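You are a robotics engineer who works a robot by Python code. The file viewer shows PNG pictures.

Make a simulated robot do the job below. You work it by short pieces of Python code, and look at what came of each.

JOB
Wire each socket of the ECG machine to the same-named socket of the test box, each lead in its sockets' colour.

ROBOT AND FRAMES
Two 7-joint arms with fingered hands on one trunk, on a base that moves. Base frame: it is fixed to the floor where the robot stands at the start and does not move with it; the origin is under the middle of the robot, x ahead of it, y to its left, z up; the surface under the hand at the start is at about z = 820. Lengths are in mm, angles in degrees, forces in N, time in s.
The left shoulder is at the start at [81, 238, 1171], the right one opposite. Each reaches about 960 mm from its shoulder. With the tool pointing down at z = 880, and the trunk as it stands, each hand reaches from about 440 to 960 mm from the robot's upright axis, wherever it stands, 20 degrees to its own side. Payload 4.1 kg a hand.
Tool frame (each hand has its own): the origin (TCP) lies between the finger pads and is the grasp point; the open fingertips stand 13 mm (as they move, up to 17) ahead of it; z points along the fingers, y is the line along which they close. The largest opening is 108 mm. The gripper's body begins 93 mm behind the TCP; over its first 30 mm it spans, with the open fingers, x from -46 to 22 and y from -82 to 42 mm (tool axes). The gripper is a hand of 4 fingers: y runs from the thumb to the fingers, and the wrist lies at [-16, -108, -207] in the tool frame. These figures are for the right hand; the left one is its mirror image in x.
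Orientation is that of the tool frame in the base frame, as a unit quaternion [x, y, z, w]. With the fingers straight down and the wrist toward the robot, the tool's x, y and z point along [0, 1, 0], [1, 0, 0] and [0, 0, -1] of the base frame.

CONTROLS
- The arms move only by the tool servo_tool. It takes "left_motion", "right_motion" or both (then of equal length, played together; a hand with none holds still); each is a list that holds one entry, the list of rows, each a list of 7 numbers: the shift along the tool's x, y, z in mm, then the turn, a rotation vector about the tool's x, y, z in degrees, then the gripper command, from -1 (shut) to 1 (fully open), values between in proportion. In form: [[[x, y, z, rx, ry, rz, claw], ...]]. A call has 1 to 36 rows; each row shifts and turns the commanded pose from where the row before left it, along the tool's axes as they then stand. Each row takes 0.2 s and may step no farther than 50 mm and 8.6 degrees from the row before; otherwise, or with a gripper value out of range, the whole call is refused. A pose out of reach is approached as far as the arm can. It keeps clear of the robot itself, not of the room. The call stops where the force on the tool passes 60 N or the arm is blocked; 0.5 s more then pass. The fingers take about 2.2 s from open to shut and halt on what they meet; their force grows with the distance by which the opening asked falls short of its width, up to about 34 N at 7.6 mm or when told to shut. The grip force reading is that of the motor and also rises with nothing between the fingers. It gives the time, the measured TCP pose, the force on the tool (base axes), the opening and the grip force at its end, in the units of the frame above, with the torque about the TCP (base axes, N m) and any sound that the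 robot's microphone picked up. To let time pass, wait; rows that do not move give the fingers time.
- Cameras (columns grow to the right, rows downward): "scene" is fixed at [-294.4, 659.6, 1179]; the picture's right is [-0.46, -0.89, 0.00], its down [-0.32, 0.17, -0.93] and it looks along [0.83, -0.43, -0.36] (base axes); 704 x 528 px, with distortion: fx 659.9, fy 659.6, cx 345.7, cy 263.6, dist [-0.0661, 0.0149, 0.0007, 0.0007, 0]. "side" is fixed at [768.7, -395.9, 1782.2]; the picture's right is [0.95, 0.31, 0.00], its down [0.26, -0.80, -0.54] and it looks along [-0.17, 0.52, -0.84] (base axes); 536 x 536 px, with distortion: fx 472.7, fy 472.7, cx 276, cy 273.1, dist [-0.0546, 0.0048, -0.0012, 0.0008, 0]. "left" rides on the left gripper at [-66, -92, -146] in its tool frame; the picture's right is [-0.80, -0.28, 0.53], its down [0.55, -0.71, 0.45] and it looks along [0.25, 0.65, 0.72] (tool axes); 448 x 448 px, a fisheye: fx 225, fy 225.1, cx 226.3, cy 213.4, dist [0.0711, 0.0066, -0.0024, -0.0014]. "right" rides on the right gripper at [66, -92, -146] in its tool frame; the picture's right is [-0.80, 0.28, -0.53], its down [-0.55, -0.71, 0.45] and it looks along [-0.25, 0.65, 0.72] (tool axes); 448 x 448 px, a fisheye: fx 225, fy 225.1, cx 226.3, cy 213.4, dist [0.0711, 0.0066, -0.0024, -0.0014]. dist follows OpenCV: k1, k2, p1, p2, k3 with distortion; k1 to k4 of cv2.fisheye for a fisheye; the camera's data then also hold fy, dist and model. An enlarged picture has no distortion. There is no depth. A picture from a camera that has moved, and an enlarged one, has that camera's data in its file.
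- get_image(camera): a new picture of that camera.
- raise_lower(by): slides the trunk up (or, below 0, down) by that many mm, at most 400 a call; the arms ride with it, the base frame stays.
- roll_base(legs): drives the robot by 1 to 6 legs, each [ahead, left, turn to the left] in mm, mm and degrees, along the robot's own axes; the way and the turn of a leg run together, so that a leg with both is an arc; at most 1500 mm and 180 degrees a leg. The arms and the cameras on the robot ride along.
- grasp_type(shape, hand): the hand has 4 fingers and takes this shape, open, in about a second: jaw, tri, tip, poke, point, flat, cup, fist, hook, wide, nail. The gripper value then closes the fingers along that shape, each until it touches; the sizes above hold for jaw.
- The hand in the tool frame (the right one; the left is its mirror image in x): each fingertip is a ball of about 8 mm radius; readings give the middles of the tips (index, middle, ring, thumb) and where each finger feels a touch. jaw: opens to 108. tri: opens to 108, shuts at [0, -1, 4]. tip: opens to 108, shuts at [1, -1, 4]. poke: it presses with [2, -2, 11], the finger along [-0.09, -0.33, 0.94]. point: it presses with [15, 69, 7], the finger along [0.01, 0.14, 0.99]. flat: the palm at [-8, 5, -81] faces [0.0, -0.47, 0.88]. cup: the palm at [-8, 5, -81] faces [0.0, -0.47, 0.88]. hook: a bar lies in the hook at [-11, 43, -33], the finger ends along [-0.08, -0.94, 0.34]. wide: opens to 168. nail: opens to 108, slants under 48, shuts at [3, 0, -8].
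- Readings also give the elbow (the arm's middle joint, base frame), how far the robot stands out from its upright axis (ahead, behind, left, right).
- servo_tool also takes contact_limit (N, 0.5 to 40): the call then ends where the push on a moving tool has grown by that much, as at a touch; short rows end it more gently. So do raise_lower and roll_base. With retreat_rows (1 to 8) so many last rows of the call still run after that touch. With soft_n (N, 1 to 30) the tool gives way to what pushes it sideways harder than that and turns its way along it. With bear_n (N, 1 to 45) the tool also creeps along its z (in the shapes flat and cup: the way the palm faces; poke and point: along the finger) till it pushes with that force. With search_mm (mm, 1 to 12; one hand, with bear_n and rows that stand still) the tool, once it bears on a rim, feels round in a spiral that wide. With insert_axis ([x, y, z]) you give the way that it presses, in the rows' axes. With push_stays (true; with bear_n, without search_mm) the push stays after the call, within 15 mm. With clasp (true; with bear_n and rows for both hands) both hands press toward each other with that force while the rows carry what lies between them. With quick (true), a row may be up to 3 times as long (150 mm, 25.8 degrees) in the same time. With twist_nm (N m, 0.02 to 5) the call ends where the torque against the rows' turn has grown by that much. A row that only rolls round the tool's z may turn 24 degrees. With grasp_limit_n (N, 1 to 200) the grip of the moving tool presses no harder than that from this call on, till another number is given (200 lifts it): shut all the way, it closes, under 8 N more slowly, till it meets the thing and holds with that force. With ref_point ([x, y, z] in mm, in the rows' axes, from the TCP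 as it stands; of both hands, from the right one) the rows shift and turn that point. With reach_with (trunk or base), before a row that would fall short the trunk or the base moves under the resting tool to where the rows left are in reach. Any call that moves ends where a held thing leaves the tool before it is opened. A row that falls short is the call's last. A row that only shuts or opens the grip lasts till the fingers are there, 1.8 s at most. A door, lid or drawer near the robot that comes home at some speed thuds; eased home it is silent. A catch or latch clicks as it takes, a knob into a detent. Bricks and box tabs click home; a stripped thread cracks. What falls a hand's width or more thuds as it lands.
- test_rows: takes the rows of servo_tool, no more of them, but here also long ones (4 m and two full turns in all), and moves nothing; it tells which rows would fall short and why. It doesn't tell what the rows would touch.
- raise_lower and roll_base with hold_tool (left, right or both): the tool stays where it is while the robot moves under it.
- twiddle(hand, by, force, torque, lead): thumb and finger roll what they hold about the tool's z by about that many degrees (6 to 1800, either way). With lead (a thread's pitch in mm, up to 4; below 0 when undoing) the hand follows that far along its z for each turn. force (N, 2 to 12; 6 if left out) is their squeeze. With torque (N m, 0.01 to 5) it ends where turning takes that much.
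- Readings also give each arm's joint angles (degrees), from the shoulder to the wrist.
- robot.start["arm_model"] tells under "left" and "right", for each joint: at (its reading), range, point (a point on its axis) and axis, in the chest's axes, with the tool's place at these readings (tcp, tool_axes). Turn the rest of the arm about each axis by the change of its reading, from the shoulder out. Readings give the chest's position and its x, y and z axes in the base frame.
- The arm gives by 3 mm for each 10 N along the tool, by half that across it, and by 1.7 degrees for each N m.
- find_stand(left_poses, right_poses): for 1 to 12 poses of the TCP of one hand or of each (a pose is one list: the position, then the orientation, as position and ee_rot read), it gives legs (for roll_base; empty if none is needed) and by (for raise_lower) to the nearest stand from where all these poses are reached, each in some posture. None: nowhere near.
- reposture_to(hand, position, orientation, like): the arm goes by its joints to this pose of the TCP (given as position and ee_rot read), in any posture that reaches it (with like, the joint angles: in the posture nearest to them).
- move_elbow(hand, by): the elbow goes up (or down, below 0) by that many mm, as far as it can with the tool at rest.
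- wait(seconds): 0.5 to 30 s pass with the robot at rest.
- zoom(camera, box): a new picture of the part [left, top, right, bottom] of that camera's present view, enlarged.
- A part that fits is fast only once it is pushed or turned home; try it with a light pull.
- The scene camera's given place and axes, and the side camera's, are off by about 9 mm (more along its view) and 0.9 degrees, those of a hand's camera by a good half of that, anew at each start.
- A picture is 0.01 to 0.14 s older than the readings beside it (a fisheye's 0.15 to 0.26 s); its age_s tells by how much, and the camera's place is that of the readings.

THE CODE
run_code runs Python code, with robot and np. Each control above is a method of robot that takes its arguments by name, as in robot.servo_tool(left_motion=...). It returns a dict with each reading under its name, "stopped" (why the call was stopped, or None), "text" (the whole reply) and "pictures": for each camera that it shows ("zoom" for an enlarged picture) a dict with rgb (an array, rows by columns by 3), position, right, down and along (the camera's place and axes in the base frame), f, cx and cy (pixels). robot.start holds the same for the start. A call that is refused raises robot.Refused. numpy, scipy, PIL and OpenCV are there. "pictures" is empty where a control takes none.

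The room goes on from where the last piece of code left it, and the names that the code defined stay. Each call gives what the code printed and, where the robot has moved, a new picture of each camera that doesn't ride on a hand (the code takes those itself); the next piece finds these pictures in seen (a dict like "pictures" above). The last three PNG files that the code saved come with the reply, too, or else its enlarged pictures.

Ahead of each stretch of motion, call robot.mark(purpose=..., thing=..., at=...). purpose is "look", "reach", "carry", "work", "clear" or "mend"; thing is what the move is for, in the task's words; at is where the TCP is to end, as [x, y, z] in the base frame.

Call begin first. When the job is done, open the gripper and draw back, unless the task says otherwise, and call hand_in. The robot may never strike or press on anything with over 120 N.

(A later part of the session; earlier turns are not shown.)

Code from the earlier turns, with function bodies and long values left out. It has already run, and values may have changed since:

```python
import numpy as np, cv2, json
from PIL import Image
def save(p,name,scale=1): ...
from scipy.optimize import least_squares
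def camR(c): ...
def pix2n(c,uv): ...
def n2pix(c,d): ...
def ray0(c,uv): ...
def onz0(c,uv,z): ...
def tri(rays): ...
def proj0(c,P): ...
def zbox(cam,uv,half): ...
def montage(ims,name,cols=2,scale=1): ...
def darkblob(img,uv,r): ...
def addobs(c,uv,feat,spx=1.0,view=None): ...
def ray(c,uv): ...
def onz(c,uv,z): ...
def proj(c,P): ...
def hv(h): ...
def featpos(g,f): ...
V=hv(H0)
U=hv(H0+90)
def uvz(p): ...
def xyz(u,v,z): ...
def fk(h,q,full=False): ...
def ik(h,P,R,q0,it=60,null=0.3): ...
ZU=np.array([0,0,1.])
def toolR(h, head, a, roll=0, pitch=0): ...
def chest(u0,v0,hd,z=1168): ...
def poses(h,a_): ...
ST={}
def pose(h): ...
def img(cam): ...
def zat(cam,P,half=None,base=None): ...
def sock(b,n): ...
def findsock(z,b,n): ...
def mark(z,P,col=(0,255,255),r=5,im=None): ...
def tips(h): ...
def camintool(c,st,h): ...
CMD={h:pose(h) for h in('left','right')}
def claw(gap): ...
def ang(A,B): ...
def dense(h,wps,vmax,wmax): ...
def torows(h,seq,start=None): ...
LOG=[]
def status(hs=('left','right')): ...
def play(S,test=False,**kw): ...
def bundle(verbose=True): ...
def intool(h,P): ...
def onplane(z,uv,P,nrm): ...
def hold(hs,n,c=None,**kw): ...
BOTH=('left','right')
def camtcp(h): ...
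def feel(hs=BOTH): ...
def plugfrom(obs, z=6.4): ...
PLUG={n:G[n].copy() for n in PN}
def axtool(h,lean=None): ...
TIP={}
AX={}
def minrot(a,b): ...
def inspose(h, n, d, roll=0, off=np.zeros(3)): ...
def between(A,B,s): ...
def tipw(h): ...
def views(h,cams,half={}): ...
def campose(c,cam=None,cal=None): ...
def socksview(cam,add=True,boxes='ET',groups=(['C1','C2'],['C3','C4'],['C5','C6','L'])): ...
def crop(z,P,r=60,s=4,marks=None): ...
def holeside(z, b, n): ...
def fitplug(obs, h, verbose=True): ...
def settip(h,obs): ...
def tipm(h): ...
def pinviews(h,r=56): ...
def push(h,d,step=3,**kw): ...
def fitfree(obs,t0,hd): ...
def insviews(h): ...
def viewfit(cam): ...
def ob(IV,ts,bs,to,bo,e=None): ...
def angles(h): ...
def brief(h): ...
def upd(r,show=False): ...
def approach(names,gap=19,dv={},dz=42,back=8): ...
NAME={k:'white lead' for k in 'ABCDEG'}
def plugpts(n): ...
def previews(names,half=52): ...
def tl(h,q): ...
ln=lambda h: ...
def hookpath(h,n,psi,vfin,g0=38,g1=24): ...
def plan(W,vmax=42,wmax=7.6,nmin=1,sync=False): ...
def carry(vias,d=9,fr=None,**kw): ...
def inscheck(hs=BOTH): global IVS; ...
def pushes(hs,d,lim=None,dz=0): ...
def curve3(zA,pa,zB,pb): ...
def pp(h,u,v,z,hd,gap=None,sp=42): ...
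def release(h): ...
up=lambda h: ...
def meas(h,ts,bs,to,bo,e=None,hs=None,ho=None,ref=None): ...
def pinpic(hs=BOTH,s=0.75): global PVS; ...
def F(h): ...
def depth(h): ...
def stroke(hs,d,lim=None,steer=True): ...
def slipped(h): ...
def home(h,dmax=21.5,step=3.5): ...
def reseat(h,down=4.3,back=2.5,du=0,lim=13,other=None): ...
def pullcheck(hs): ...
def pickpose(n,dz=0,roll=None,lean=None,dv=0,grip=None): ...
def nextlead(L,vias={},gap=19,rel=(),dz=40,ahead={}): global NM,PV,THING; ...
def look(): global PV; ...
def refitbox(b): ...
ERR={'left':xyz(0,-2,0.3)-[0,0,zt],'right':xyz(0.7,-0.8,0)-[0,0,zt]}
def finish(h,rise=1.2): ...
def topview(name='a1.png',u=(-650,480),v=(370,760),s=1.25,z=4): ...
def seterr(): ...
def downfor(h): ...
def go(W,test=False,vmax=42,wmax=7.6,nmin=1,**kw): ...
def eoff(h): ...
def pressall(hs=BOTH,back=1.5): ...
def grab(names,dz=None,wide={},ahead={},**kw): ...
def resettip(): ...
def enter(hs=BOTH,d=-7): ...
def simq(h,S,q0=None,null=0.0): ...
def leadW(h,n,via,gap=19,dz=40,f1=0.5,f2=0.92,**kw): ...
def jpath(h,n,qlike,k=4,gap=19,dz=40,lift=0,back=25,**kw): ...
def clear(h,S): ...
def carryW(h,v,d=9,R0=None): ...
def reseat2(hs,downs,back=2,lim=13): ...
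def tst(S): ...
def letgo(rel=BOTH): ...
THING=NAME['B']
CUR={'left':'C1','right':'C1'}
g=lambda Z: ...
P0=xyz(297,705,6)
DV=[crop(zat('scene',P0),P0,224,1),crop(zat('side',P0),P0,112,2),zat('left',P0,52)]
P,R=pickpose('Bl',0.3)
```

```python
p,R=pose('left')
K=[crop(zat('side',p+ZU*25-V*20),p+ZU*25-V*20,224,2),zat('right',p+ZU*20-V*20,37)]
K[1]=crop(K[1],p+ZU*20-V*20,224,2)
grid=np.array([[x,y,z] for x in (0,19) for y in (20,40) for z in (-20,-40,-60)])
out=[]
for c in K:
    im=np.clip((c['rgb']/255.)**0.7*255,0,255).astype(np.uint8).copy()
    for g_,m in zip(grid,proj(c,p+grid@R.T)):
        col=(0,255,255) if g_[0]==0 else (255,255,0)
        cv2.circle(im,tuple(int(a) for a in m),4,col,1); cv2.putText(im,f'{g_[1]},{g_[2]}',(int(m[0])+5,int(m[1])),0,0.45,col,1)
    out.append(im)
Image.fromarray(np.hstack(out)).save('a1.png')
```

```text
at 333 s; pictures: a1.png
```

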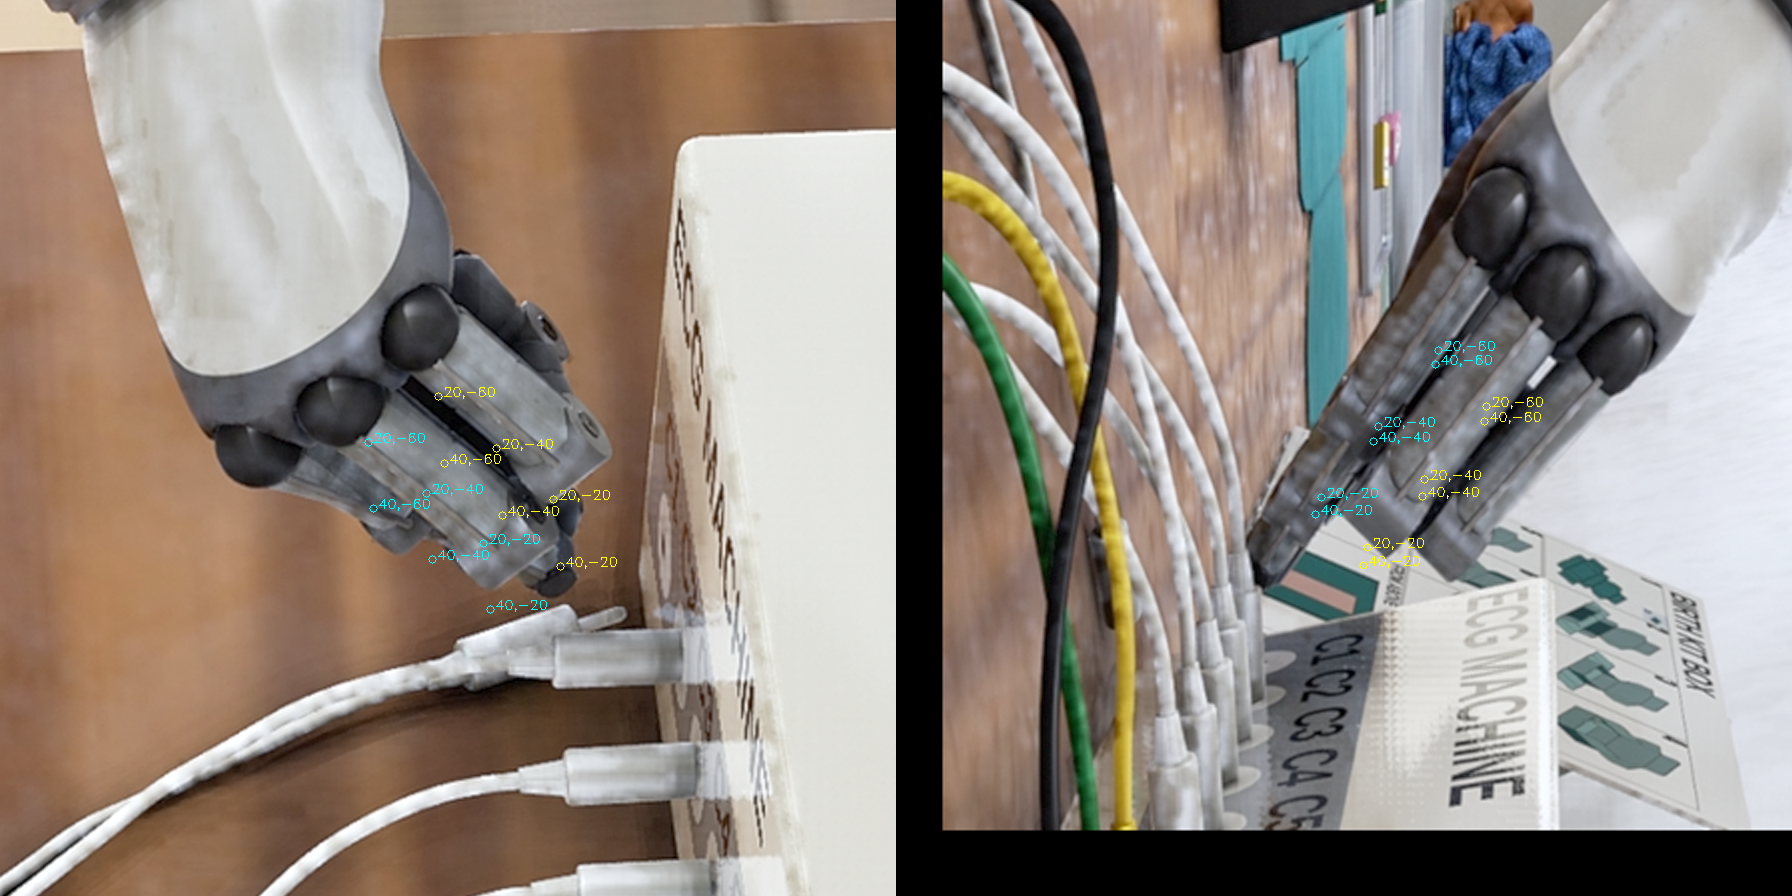

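```python
x=PLUG['Bl'].copy(); c=np.array([x[0],x[1]])-hv(x[2])[:2]*30; hd=x[2]-2.5
PLUG['Bl']=np.r_[c+hv(hd)[:2]*30,hd]
P,R=pickpose('Bl',0.5); p0,R0=CMD['left']
robot.mark(purpose='mend',thing=THING,at=P.round().tolist())
r=go({'left':[(P+ZU*36-V*2,between(R0,R,0.7),claw(21),8),(P+ZU*22,R,claw(21),8)]},contact_limit=4); print(r.get('stopped')); status(['left'])
seterr()
PV=[zat('left',plugpts('Bl').mean(0),52),crop(zat('scene',P),P+ZU*15,224,1),crop(zat('side',P),P+ZU*20,112,2)]
montage([mark(z,plugpts('Bl'),r=3) for z in PV],'a1.png',3)
```

```text
None
left uvz [300.8 706.4  32. ] err [ 0.4  0.7 -1.1] rot [0.1 0.  0.3] F [ 0.1 -0.6 -0.1] gap 18.9 grip 0.1 q [ 28  52 -42  63 -68  23  65] elbow [428. 236. 294.]
ERR [[1.6, 1.3, 0.5], [-1.5, 2.0, 0.0]]
at 335 s; pictures: scene, side, a1.png
```

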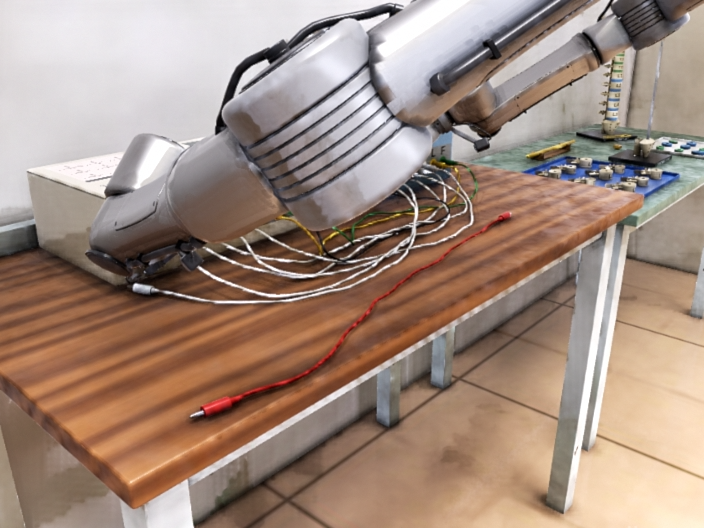

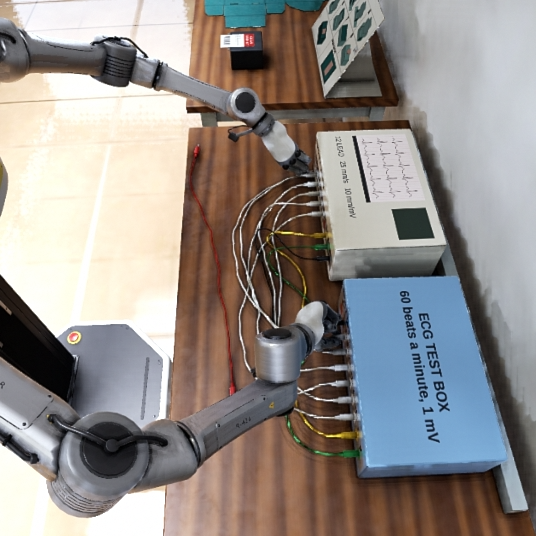

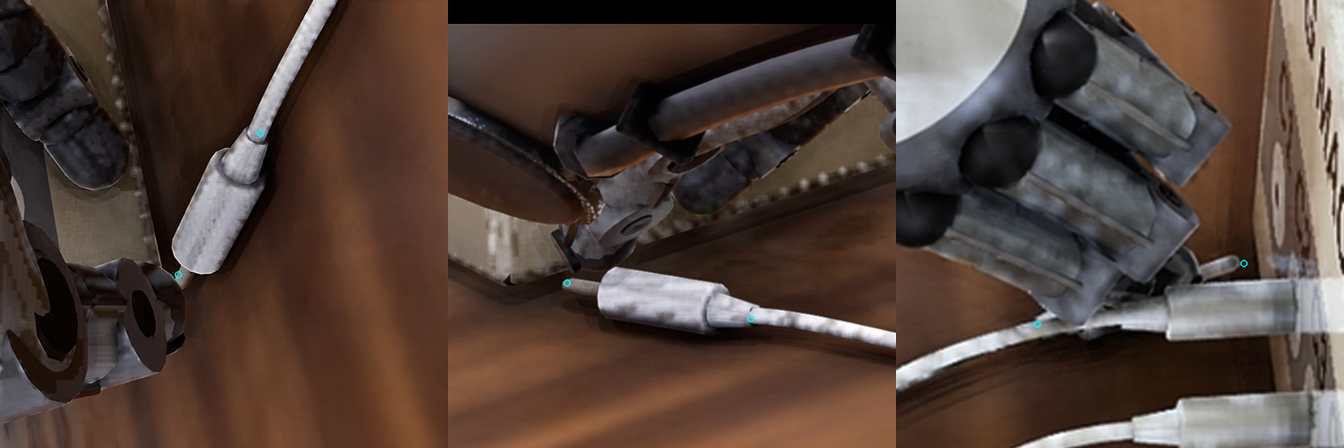

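```python
h='left'; TR=(TIP['right'].copy(),AX['right'].copy()); resettip(); TIP['right'],AX['right']=TR
P,R=pickpose('Bl',0.3); P=P-ERR[h]
robot.mark(purpose='mend',thing=THING,at=P.round().tolist())
r=go({h:[(P+ZU*4,R,None,7),(P,R,None,4)]})
print('down',F(h).round(1),(uvz(pose(h)[0])-uvz(CMD[h][0]+ERR[h])).round(1))
r=hold([h],3,-1,grasp_limit_n=5)
if ST['left_grasp_force']<4: r=hold([h],2)
print('shut',F(h).round(1),ST['left_grasp_force'],angles(h))
r=go({h:[(CMD[h][0]+ZU*9-V*3+U*1,CMD[h][1],None,5)]},grasp_limit_n=3.5)
print('up',r.get('stopped'),ST['left_grasp_force'],angles(h),ST['left_fingertips'])
T=ST.get(h+'_touch')
if T and T[0] and T[3]: TIP[h]=TIP[h]+[0,np.clip((T[0][1]+T[3][1])/2+1.0,-4,4)*0.4,0]
if not r.get('stopped') and None not in angles(h) and np.mean(angles(h))<23:
    P,R=inspose(h,'C1',9); p0,R0=CMD[h]
    robot.mark(purpose='mend',thing=THING,at=P.round().tolist())
    r=go({h:[(xyz(296,697,42),between(R0,R,0.6),None,12),(P,R,None,8)]}); status([h]); print(r.get('stopped'),angles(h))
    if not r.get('stopped'): inscheck([h])
```

```text
down [ 2.4 -4.1  7.6] [ 0.6 -0.9  1.7]
shut [ 0.1 -0.4  8.4] 4.5 [81, 48]
up None 3.0 [18, 26] [[-0.8, 9.2, 5.0], [8.8, -4.8, -57.5], [26.8, -5.7, -67.0], [0.3, -13.2, 3.7]]
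left uvz [288.8 700.6  56.2] err [ 1.2  1.7 -0.6] rot [-0.2 -0.1 -0.1] F [ 0.6  0.9 -0.9] gap 2.4 grip 2.7 q [ 28  50 -36  58 -59  43  42] elbow [421. 242. 293.]
None [24, 23]
right
at 341 s; pictures: scene, side, a1.png
```

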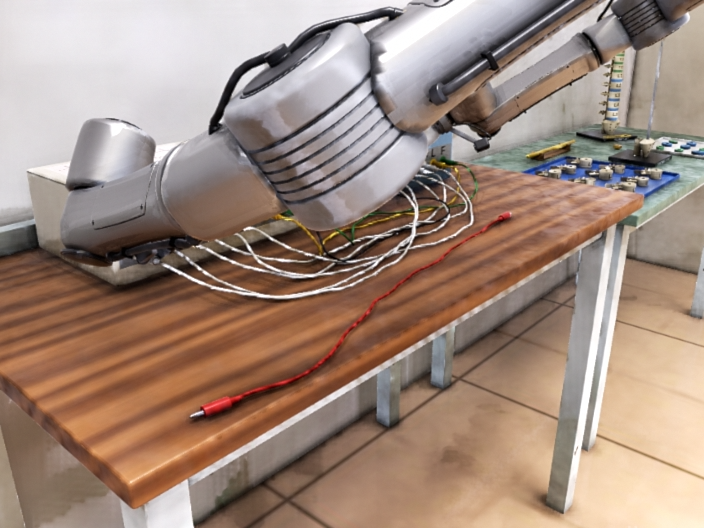

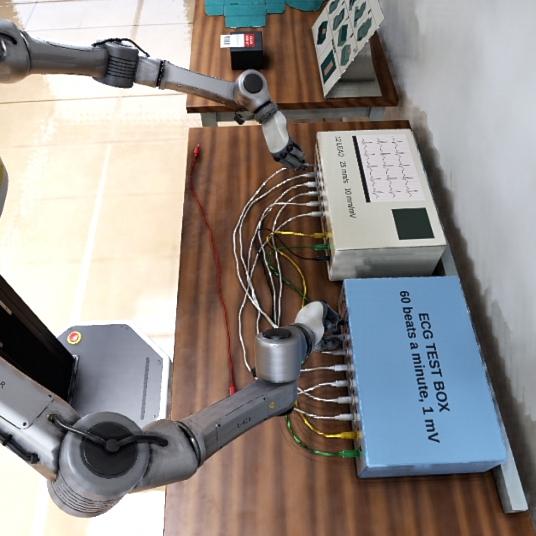

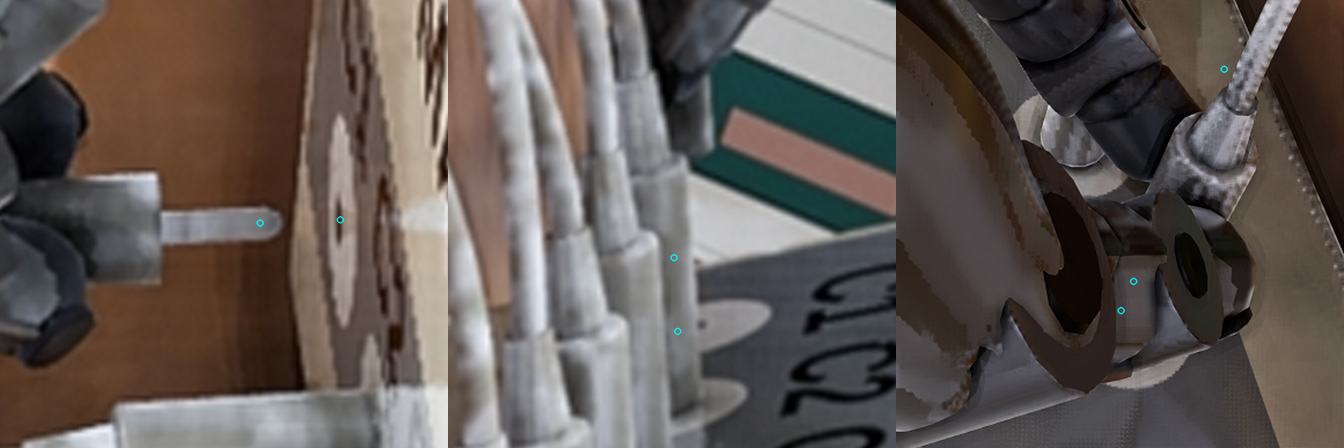

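```python
meas('left',(282,223),(160,228),None,(219,155),(344,105),hs=(339,221),ho=(240,326))
t=tipw('left')[0]; Z=crop(zat('right',t),t-V*6,56,8)
montage([mark(g(Z),np.r_[tipw('left'),[sock('E','C1'),t-V*14]],r=4)],'a1.png',1); print(proj(Z,np.array([t,sock('E','C1'),t-V*14])))
```

```text
left tip-plan uvz [ 1.8  2.9 -1.8] yaw,pitch [-1.6  0.4] res 0.8
  tip to hole uvz [ 1.9 -6.1 -1.8]
  TIP [19.4 -2.8 29.3] AX [73.6  2.3 67.6]
[[453.2 547.7]
 [482.4 650. ]
 [441.  312.5]]
at 341 s; pictures: a1.png
```

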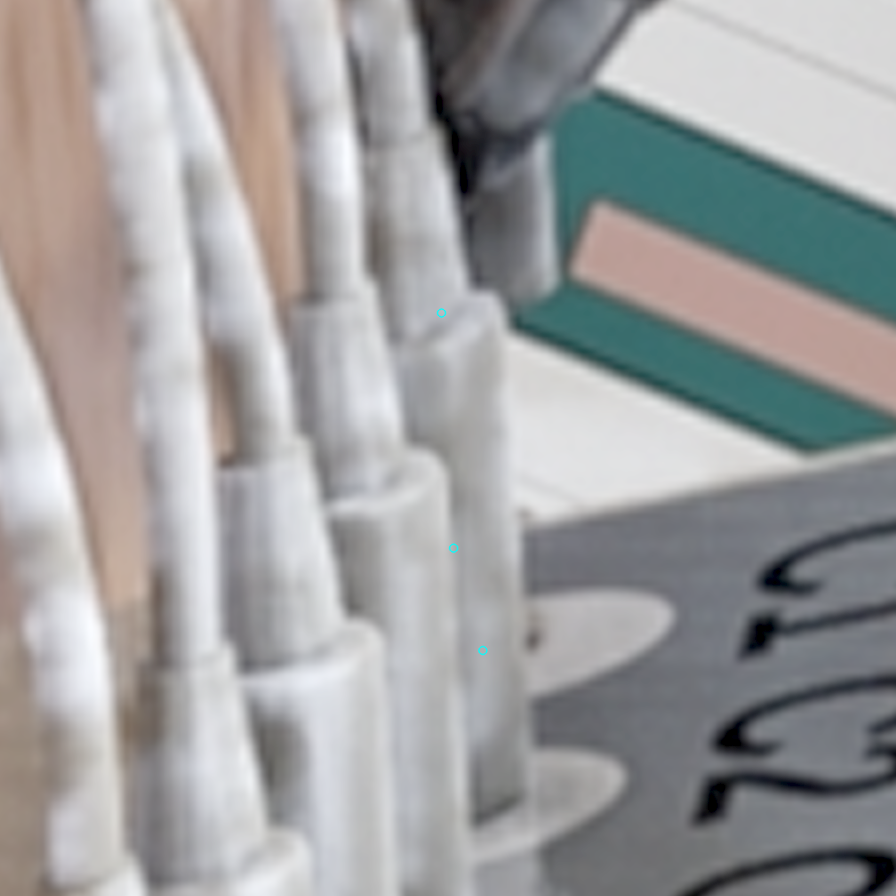

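```python
def enter(hs=BOTH,d=-7):
    robot.mark(purpose='work',thing=THING+' into '+CUR[hs[0]],at=inspose(hs[0],CUR[hs[0]],-14)[0].round().tolist())
    r=go({h:[(*inspose(h,CUR[h],3),None,4),(*inspose(h,CUR[h],d),None,3)] for h in hs})
    for h in hs: brief(h)
enter(['left'],d=-7); pinpic(['left'],s=1)
```

```text
left t 342.4 tip [ 0.1  7.3 -0.4] F [ 0.5 -3.3  0.2] grip 3.2 ang [26, 32] tips [-0.8, 9.2, 5.0] [0.3, -13.2, 3.7]
at 342 s; pictures: scene, side, a1.png
```

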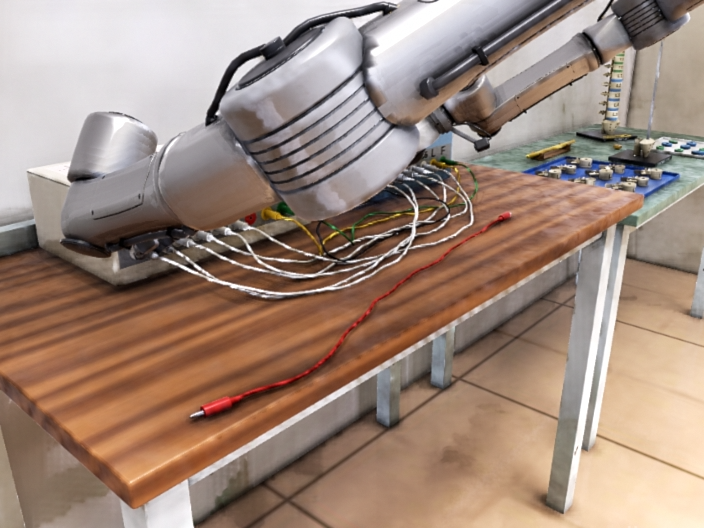

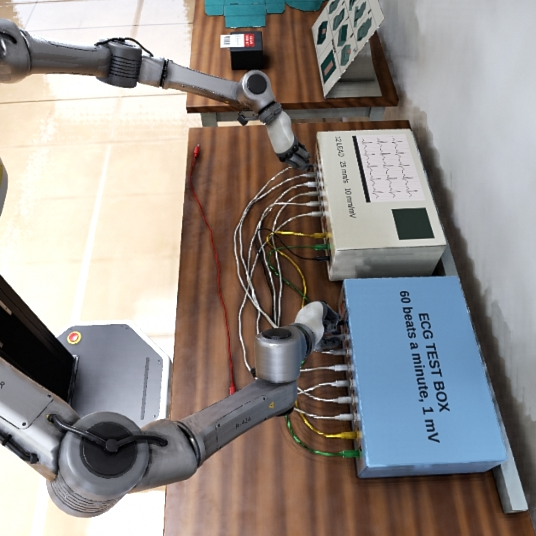

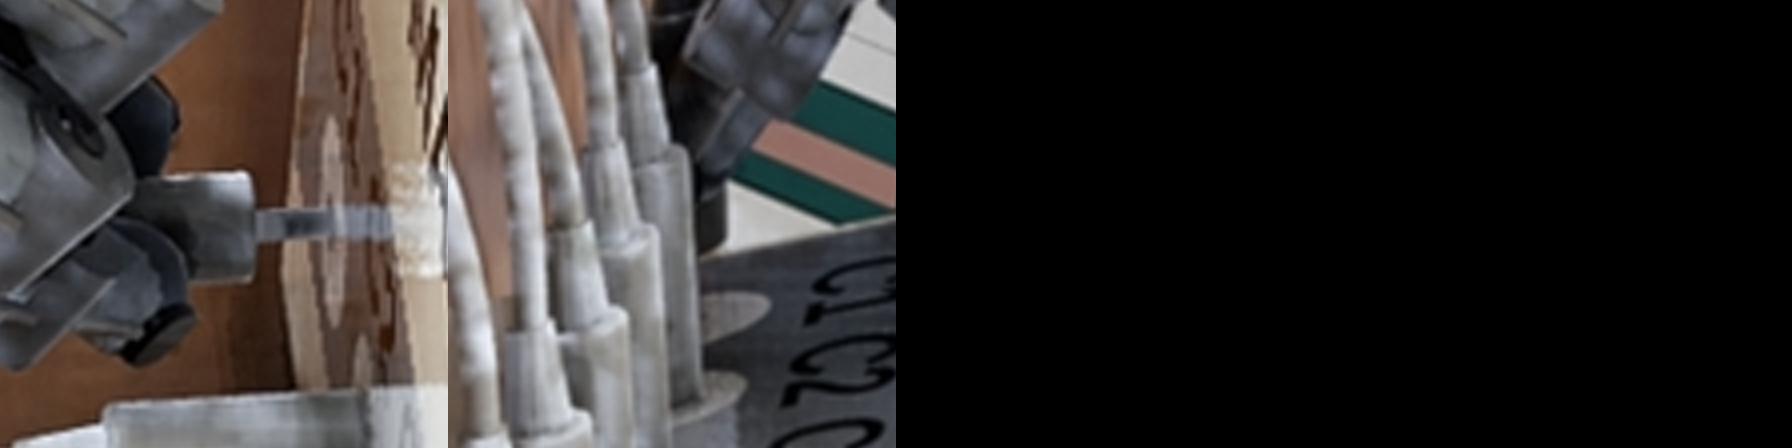

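```python
pressall(['left'])
```

```text
left t 346.7 tip [ 0.2  6.2 -0.7] F [ 1.2 -0.1 -0.1] grip 13.0 ang [-29, -4] tips [-2.9, 8.8, 5.0] [0.0, -13.7, 3.2] 
rise {'left': 0.5}
left t 347.6 tip [-0.2 11.   0.8] F [ 1.1 -5.8 -0.5] grip 13.0 ang [-38, 6] tips [-2.9, 8.8, 5.0] [-0.1, -12.2, 1.9] 
left t 348.3 tip [ 0.4 12.8 -0.2] F [ 2.7 -6.8 -0.5] grip 13.1 ang [-20, -1] tips [-2.9, 8.8, 5.0] [-0.2, -13.2, 2.1] 
left t 349.0 tip [ 0.3 14.3 -2.2] F [  2.2 -10.6   0.3] grip 13.0 ang [-30, 0] tips [-2.9, 8.8, 5.0] [-0.4, -11.8, 1.8] 
left t 349.7 tip [ 1.3 17.3 -0.5] F [  1.2 -13.    0.3] grip 13.0 ang [-21, 0] tips [-2.9, 8.8, 5.0] [-0.4, -11.8, 1.8] 
left t 350.4 tip [ 1.6 20.1 -1. ] F [  2.2 -12.8   0.7] grip 12.9 ang [-29, 4] tips [-2.9, 8.8, 5.0] [-0.4, -11.8, 1.8] (350.4, 'snap')
{'left': True}
left t 351.5 tip [ 1.7 17.7 -0.2] F [ 0.5  4.4 -1.1] grip 11.9 ang [-14, -24] tips [-2.0, 9.1, 3.8] [-0.5, -12.1, 3.1]
at 352 s; pictures: scene, side, a1.png
```

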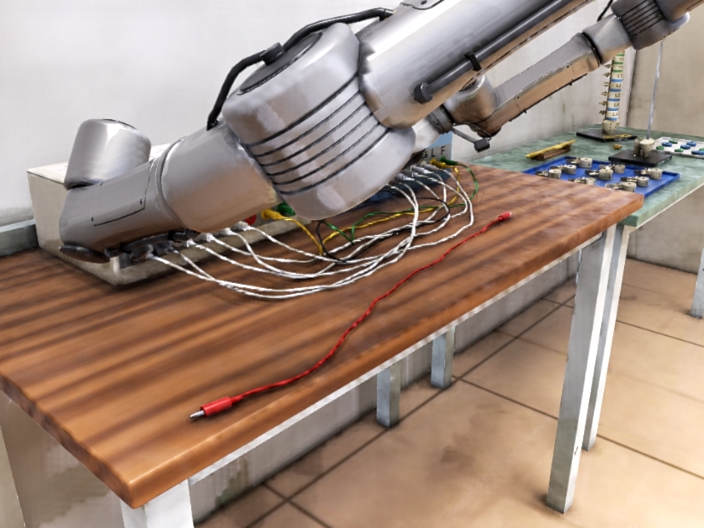

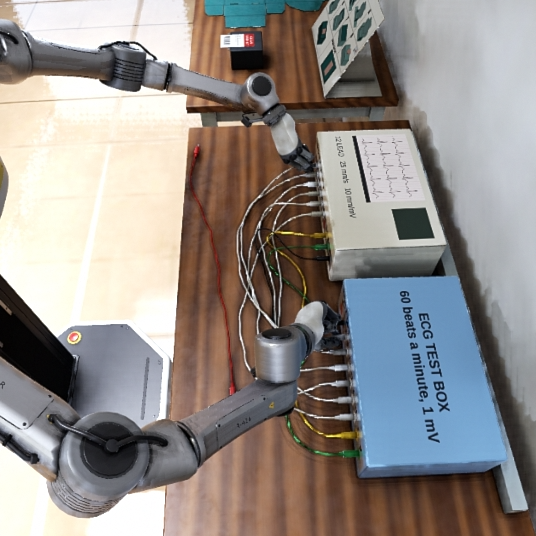

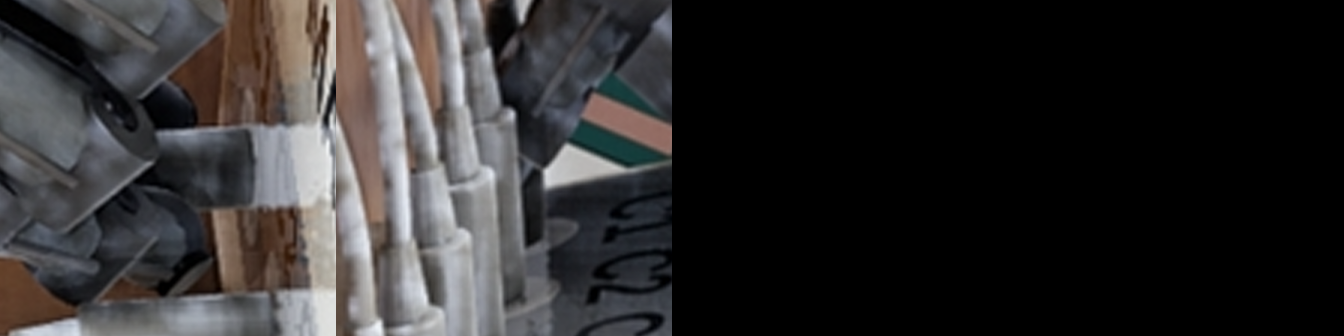

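```python
CP=np.array(ST['chest position']); CA=np.array(ST['chest axes']).T
status()
Wl=jpath('left','Rl',[35,75,-95,120,-10,-75,80],lift=15,gap=21)
Wr=leadW('right','Rr',(-265,625,120),f1=0.55,gap=21)
S=plan({'left':Wl,'right':Wr}); print(len(S['left']),tst(S))
clear('left',S['left'][::2]); print(simq('left',S['left'])[::2].round()); print(simq('right',S['right'])[::2].round())
topview('a2.png')
```

```text
left uvz [287.2 722.4  50.3] err [ 0.2  2.8 -1.6] rot [0.  0.1 0.3] F [ 0.5  4.4 -1.1] gap 6.1 grip 11.9 q [ 31  48 -38  54 -60  42  43] elbow [407. 263. 291.]
right uvz [-219.   728.1   52.9] err [0.8 2.4 0.2] rot [-0.1  0.1 -0.1] F [1.6 2.3 0.3] gap 7.2 grip 13.2 q [ 56  44 -86  69 -45   7  64] elbow [-519.  360.  363.]
17 every row is in reach
[287. 719.  58.] minz 49.0 maxv [287. 727.  49.] toolz [ 0.   0.7 -0.7]
[285. 708.  85.] minz 76.0 maxv [285. 717.  76.] toolz [ 0.   0.7 -0.7]
[267. 678. 110.] minz 101.0 maxv [244. 687. 109.] toolz [ 0.1  0.7 -0.7]
[270. 643. 111.] minz 102.0 maxv [249. 658. 111.] toolz [ 0.2  0.7 -0.7]
[297. 593.  98.] minz 89.0 maxv [280. 612.  99.] toolz [ 0.4  0.6 -0.7]
[333. 532.  82.] minz 73.0 maxv [321. 554.  82.] toolz [ 0.5  0.4 -0.8]
[378. 455.  78.] minz 69.0 maxv [371. 479.  77.] toolz [ 0.6  0.3 -0.8]
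[405. 407.  75.] minz 66.0 maxv [369. 443. 175.] toolz [ 0.7  0.1 -0.7]
[405. 407.  51.] minz 42.0 maxv [369. 443. 150.] toolz [ 0.7  0.1 -0.7]
[[  31.   48.  -38.   54.  -59.   43.   43.    0.]
 [  29.   52.  -38.   62.  -61.   39.   50.    0.]
 [  24.   60.  -42.   80.  -70.   18.   73.    0.]
 [  47.   73.  -88.   93.  -58.  -17.   91.    0.]
 [  49.   77.  -98.  104.  -40.  -35.   84.    0.]
 [  45.   80. -102.  113.  -31.  -50.   82.    0.]
 [  41.   84. -104.  121.  -27.  -63.   82.    0.]
 [  38.   85. -105.  126.  -20.  -74.   83.    0.]
 [  37.   82. -105.  122.  -21.  -73.   84.    0.]]
[[  57.   45.  -88.   70.  -45.    6.   65.    0.]
 [  64.   48.  -97.   76.  -44.   -0.   73.    0.]
 [  82.   46. -125.   89.  -29.  -25.   86.    0.]
 [  88.   44. -134.  102.  -12.  -44.   85.    0.]
 [  89.   43. -135.  111.    0.  -60.   87.    0.]
 [  87.   41. -133.  117.   10.  -76.   92.    0.]
 [  83.   38. -131.  120.   18.  -89.   99.    0.]
 [  79.   36. -128.  119.   24.  -96.  105.    0.]
 [  76.   35. -127.  118.   26.  -98.  107.    0.]]
at 352 s; pictures: scene, side, a2.png
```

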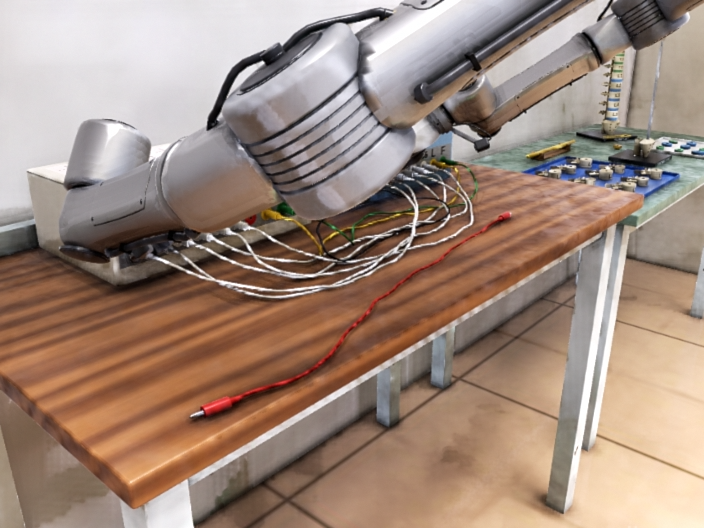

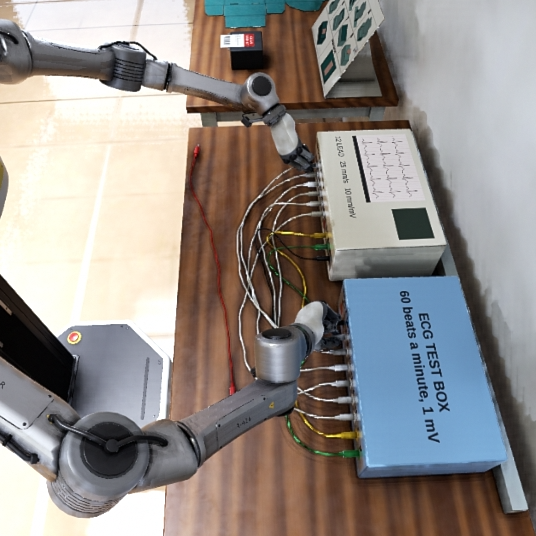

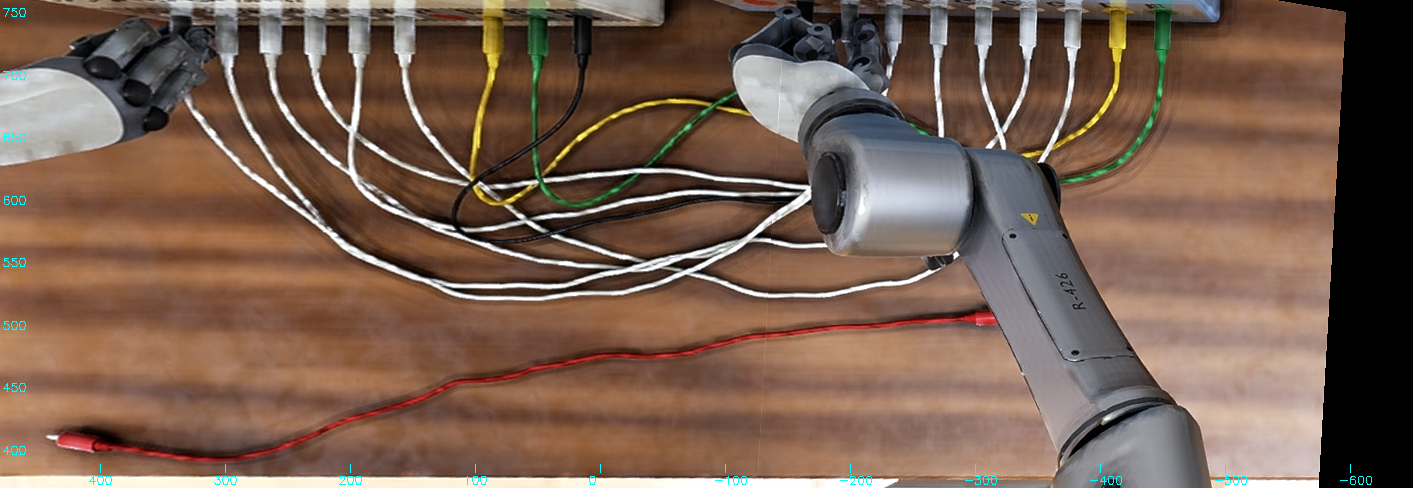

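```python
letgo()
NM={'left':'Rl','right':'Rr'}; THING=NAME['R']
S=plan({'left':jpath('left','Rl',[35,75,-95,120,-10,-75,80],lift=15,gap=21),'right':leadW('right','Rr',(-265,625,120),f1=0.55,gap=20.5)})
t=tst(S); print(t)
if 'every row' in t:
    robot.mark(purpose='reach',thing=THING,at=pickpose('Rl')[0].round().tolist())
    r=play(S); print(r.get('stopped')); status(); look()
```

```text
every row is in reach
None
left uvz [403.2 412.4  50.5] err [-1.8  5.4 -0.1] rot [-0.4 -0.3 -0.9] F [ 0.   0.  -0.1] gap 21.8 grip 0.0 q [  -9   -9   43  121 -163   58  105] elbow [117.  12. 121.]
right uvz [-310.9  508.8   49. ] err [-0.4  1.3 -1.6] rot [ 0.1  0.2 -0.1] F [-1.1  0.3  0.8] gap 24.1 grip 0.1 q [  68   39 -118  117   20 -102   98] elbow [-476.  401.  398.]
at 358 s; pictures: scene, side, a1.png
```

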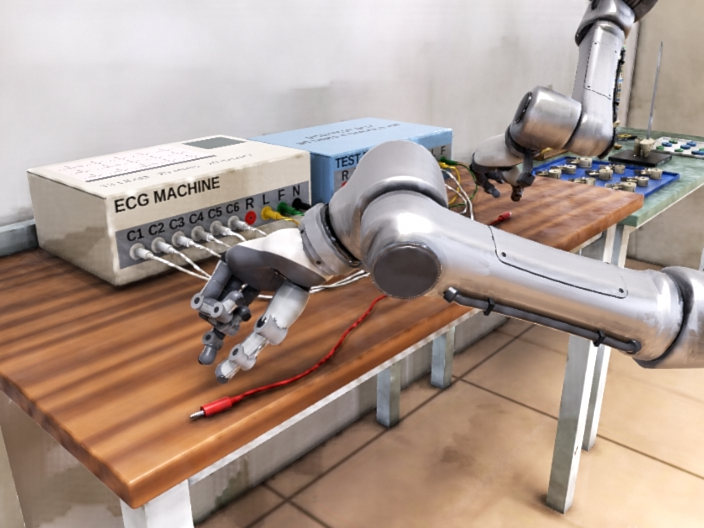

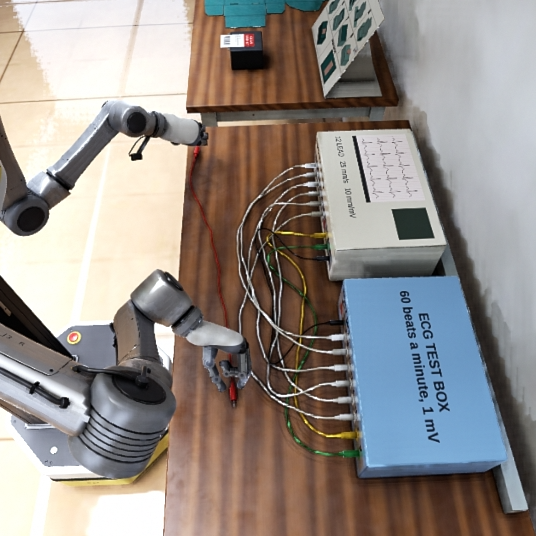

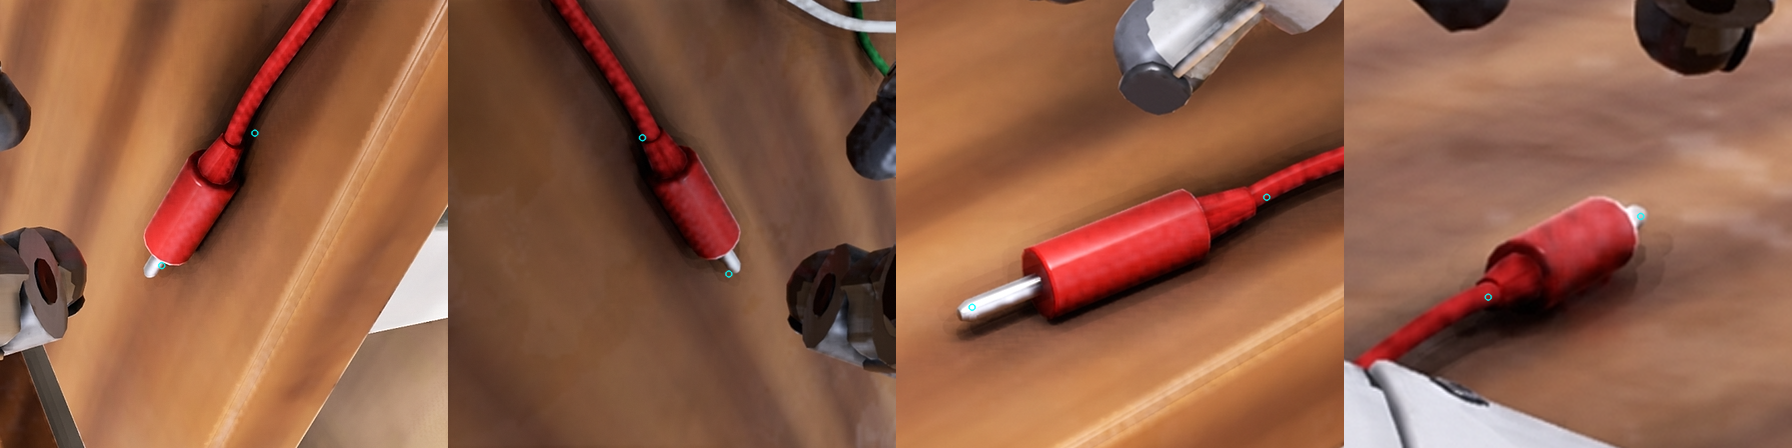

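```python
print(LOG[-1])
print([uvz(plugpts(n)[0]) for n in NM.values()])
plugfrom([(PV[0],(149,273),(234,139))]); plugfrom([(PV[2],(63,314),(355,198))])
plugfrom([(PV[1],(288,270),(205,135))]); plugfrom([(PV[3],(297,212),(145,291))])
PLUG['Rl']=plugfrom([(PV[0],(149,273),(234,139)),(PV[2],(63,314),(355,198))])
PLUG['Rr']=plugfrom([(PV[1],(288,270),(205,135)),(PV[3],(297,212),(145,291))])
CUR={'left':'R','right':'R'}; resettip()
P,R=pickpose('Rl',0.3)
S=plan({'left':[(P+ZU*14,R,None,14),(P,R,None,7),(P+ZU*15,R,None,7)]+carryW('left',[(375,430,55,0.08),(230,530,100,0.45),(90,640,92,0.85,28),(84,682,64,1,28)],R0=R)})
print(robot.test_rows(left_motion=[torows('left',S['left'])])['text']); print(simq('left',S['left']).round()); print(uvz(camtcp('left')),uvz(CMD['left'][0]))
```

```text
time: 357.8
left_position: [240.5, 524.2, 870.2]
left_ee_rot: [0.608, 0.71, 0.235, -0.268]
left_ft_force: [0.0, 0.0, -0.1]
left_torque: [0.01, 0.01, -0.01]
left_finger_gap: 21.8
left_grasp_force: 0.0
left_shape: tip
left_fingertips: [[0.3, 18.2, 3.9], [9.0, -4.4, -51.3], [26.9, -6.9, -60.3], [1.2, -18.1, 2.9]]
left_joint angles: [-9.4, -8.9, 43.1, 121.4, -163.4, 57.6, 104.7]
left_elbow: [-31.0, 113.2, 941.1]
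right_position: [586.4, -107.9, 868.7]
right_ee_rot: [0.508, 0.784, -0.187, 0.304]
right_ft_force: [0.7, -0.9, 0.8]
right_torque: [0.0, -0.01, -0.01]
right_finger_gap: 24.1
right_grasp_force: 0.1
right_shape: tip
right_fingertips: [[0.8, 17.5, 5.2], [-9.2, -4.1, -51.0], [-26.5, -8.7, -60.2], [-0.3, -19.2, 3.0]]
right_joint angles: [67.5, 38.8, -117.6, 116.7, 20.3, -102.2, 98.1]
right_elbow: [545.0, -300.3, 1217.4]
left joints allow a turn about the tool's z of: [330.0, 0.0]
right joints allow a turn about the tool's z of: [60.0, -270.0]
trunk travel left (down, up): [-828.0, 112.0]
robot x, y, heading: [12.5, -83.5, 20.6]
stands out: [574.0, 289.0, 510.0, 470.0]
chest position: [13.8, -84.3, 1320.5]
chest axes: [[0.9347, 0.3553, -0.0028], [-0.3553, 0.9347, -0.0001], [0.0026, 0.0011, 1.0]]
[array([437.1, 413.1,   6.4]), array([-343.1,  509.2,    6.4])]
plug [443.1 416.    6.4] 80.4 res 0.1
plug [439.4 413.    6.4] 80.3 res 0.1
plug [-345.5  512.     6.4] -86.6 res 0.0
plug [-345.4  510.3    6.4] -86.4 res 0.1
plug [440.3 413.7   6.4] 80.2 res 2.0
plug [-345.5  511.1    6.4] -86.5 res 0.7
left hand would fall short: row 2, 3 (row 2: the arm would meet the robot's body; short by 4.0 mm and 0.0 degrees; another posture of the arm reaches the last pose; with reach_with the robot looks for a place from which the rows are in reach)
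left fingertips at the last pose, as now bent (base frame): [[631.0, 306.0, 876.0], [594.0, 317.0, 922.0], [600.0, 322.0, 941.0], [618.0, 341.0, 877.0]]
[[  -9.  -10.   44.  120. -164.   56.  104.    0.]
 [  -9.  -11.   45.  118. -164.   53.  103.    0.]
 [  -9.  -12.   45.  117. -164.   52.  102.    0.]
 [  -9.  -12.   45.  116. -164.   50.  101.    0.]
 [  -9.  -12.   45.  116. -164.   51.  101.    0.]
 [  -8.  -13.   46.  117. -164.   52.  101.    0.]
 [  -8.  -12.   45.  120. -163.   56.  100.    0.]
 [  -7.  -12.   42.  123. -163.   60.   98.    0.]
 [  -6.  -11.   38.  124. -162.   63.   96.    0.]
 [  -5.  -11.   35.  124. -161.   66.   94.    0.]
 [  -3.  -10.   31.  123. -160.   69.   92.    0.]
 [  -1.   -8.   28.  121. -158.   70.   90.    0.]
 [   1.   -8.   26.  118. -156.   71.   88.    0.]
 [   3.   -7.   24.  115. -155.   71.   86.    0.]
 [   5.   -7.   21.  112. -154.   71.   84.    0.]
 [   7.   -6.   20.  109. -152.   72.   81.    0.]
 [  10.   -5.   18.  104. -150.   72.   79.    0.]
 [  13.   -3.   18.   99. -147.   72.   75.    0.]
 [  16.   -0.   17.   92. -142.   73.   70.    0.]
 [  20.    2.   17.   82. -136.   72.   62.    0.]
 [  23.    3.   18.   76. -135.   71.   58.    0.]
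 [  24.    3.   18.   74. -134.   70.   58.    0.]]
[404.1 413.7  52.9] [405.  407.   50.6]
at 358 s; pictures: scene, side
```

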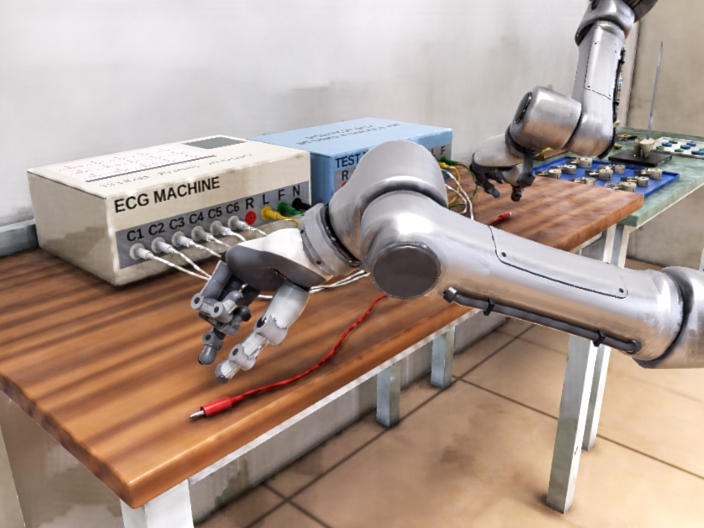

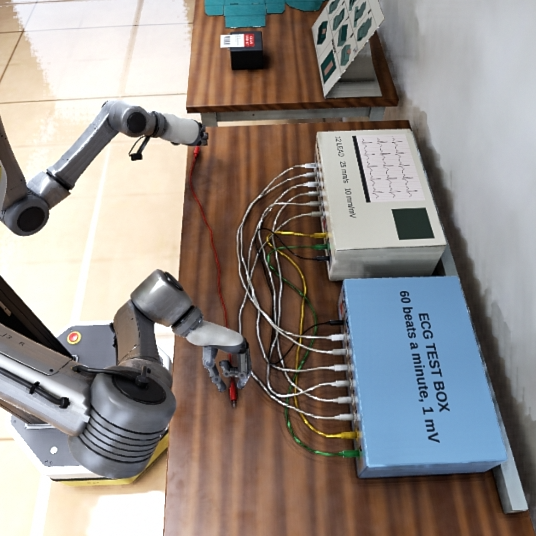

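```python
CP=np.array(ST['chest position']); CA=np.array(ST['chest axes']).T
def branch(P,R,q5=-160):
    q=np.array(ST['left_joint angles'],float); q[4]=q5
    f=lambda x:(lambda pr: np.r_[(pr[0]-CA.T@(P-CP))/300,cv2.Rodrigues(CA.T@R@pr[1].T)[0].ravel()])(fk('left',np.r_[x[:4],q5,x[4:]]))
    s=least_squares(f,np.r_[q[:4],q[5:]]); x=np.r_[s.x[:4],q5,s.x[4:]]
    el=CP+CA@fk('left',x,True)[3][3]
    return x.round(),round(float(np.abs(s.fun).max()),3),uvz(el).round()
print(branch(*pose('left'),-163.4))
for lean in (30,36,42,48,54):
    for roll in (-6,0,6):
        P,R=pickpose('Rl',0.3,lean=lean,roll=roll); print(lean,roll,branch(P,R))
```

```text
(array([  -8.,  -10.,   44.,  121., -163.,   58.,  103.]), 0.0, array([111.,  20., 121.]))
30 -6 (array([ -22.,   28.,   17.,  113., -160.,   48.,  157.]), 0.0, array([338., -68., 184.]))
30 0 (array([  -2.,  -11.,   54.,  114., -160.,   65.,  101.]), 0.0, array([107.,  57., 120.]))
30 6 (array([ -15.,   50.,   -0.,  113., -160.,   60.,  179.]), 0.011, array([447.,  -6., 259.]))
36 -6 (array([ -18.,    6.,   31.,  114., -160.,   47.,  127.]), 0.0, array([205., -46., 132.]))
36 0 (array([  11.,  -23.,   73.,  115., -160.,   61.,   78.]), 0.0, array([ 28., 122., 145.]))
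36 6 (array([  53.,  -25.,  128.,  115., -160.,   64.,   35.]), 0.054, array([-22., 294., 253.]))
42 -6 (array([ -14.,   -6.,   38.,  113., -160.,   43.,  110.]), 0.0, array([131., -21., 124.]))
42 0 (array([   2.,  -22.,   61.,  114., -160.,   52.,   82.]), 0.0, array([ 37.,  77., 137.]))
42 6 (array([  61.,  -23.,  136.,  114., -160.,   61.,   24.]), 0.0, array([-22., 323., 282.]))
48 -6 (array([ -13.,  -12.,   40.,  112., -160.,   36.,  100.]), 0.0, array([ 96., -12., 126.]))
48 0 (array([  -2.,  -22.,   56.,  113., -160.,   43.,   82.]), 0.0, array([ 35.,  55., 136.]))
48 6 (array([  22.,  -32.,   86.,  114., -160.,   48.,   55.]), 0.0, array([-27., 163., 181.]))
54 -6 (array([ -14.,  -14.,   40.,  111., -160.,   28.,   94.]), 0.0, array([ 77., -12., 130.]))
54 0 (array([  -6.,  -22.,   51.,  112., -160.,   34.,   80.]), 0.0, array([ 34.,  36., 137.]))
54 6 (array([   8.,  -30.,   69.,  113., -160.,   39.,   62.]), 0.0, array([-13., 105., 159.]))
at 358 s; pictures: none, as the robot has not moved
```

```python
VL=[(375,430,55,0.08),(230,530,100,0.45),(90,640,92,0.85,28),(84,682,64,1,28)]
for lean,roll in [(42,-2),(42,-3),(39,-2),(39,-3),(36,-2),(36,-3)]:
    P,R=pickpose('Rl',0.3,lean=lean,roll=roll)
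    S=plan({'left':[(P+ZU*14,R,None,14),(P-ZU*1.5,R,None,7),(P+ZU*15,R,None,7)]+carryW('left',VL,R0=R)})
    print(lean,roll,branch(P,R,-162),tst(S))
```

```text
42 -2 (array([  -9.,  -12.,   45.,  114., -162.,   48.,  101.]), 0.0, array([ 98.,  13., 123.])) every row is in reach
42 -3 (array([ -11.,   -9.,   42.,  114., -162.,   47.,  105.]), 0.0, array([113.,  -1., 123.])) every row is in reach
39 -2 (array([ -11.,   -8.,   42.,  114., -162.,   51.,  108.]), 0.0, array([124.,   3., 121.])) every row is in reach
39 -3 (array([ -13.,   -4.,   39.,  114., -162.,   50.,  113.]), 0.0, array([143., -12., 122.])) every row is in reach
36 -2 (array([ -13.,   -0.,   36.,  114., -162.,   54.,  119.]), 0.0, array([171., -17., 123.])) every row is in reach
36 -3 (array([ -16.,    3.,   33.,  114., -162.,   52.,  124.]), 0.0, array([193., -31., 127.])) every row is in reach
at 358 s; pictures: scene, side
```

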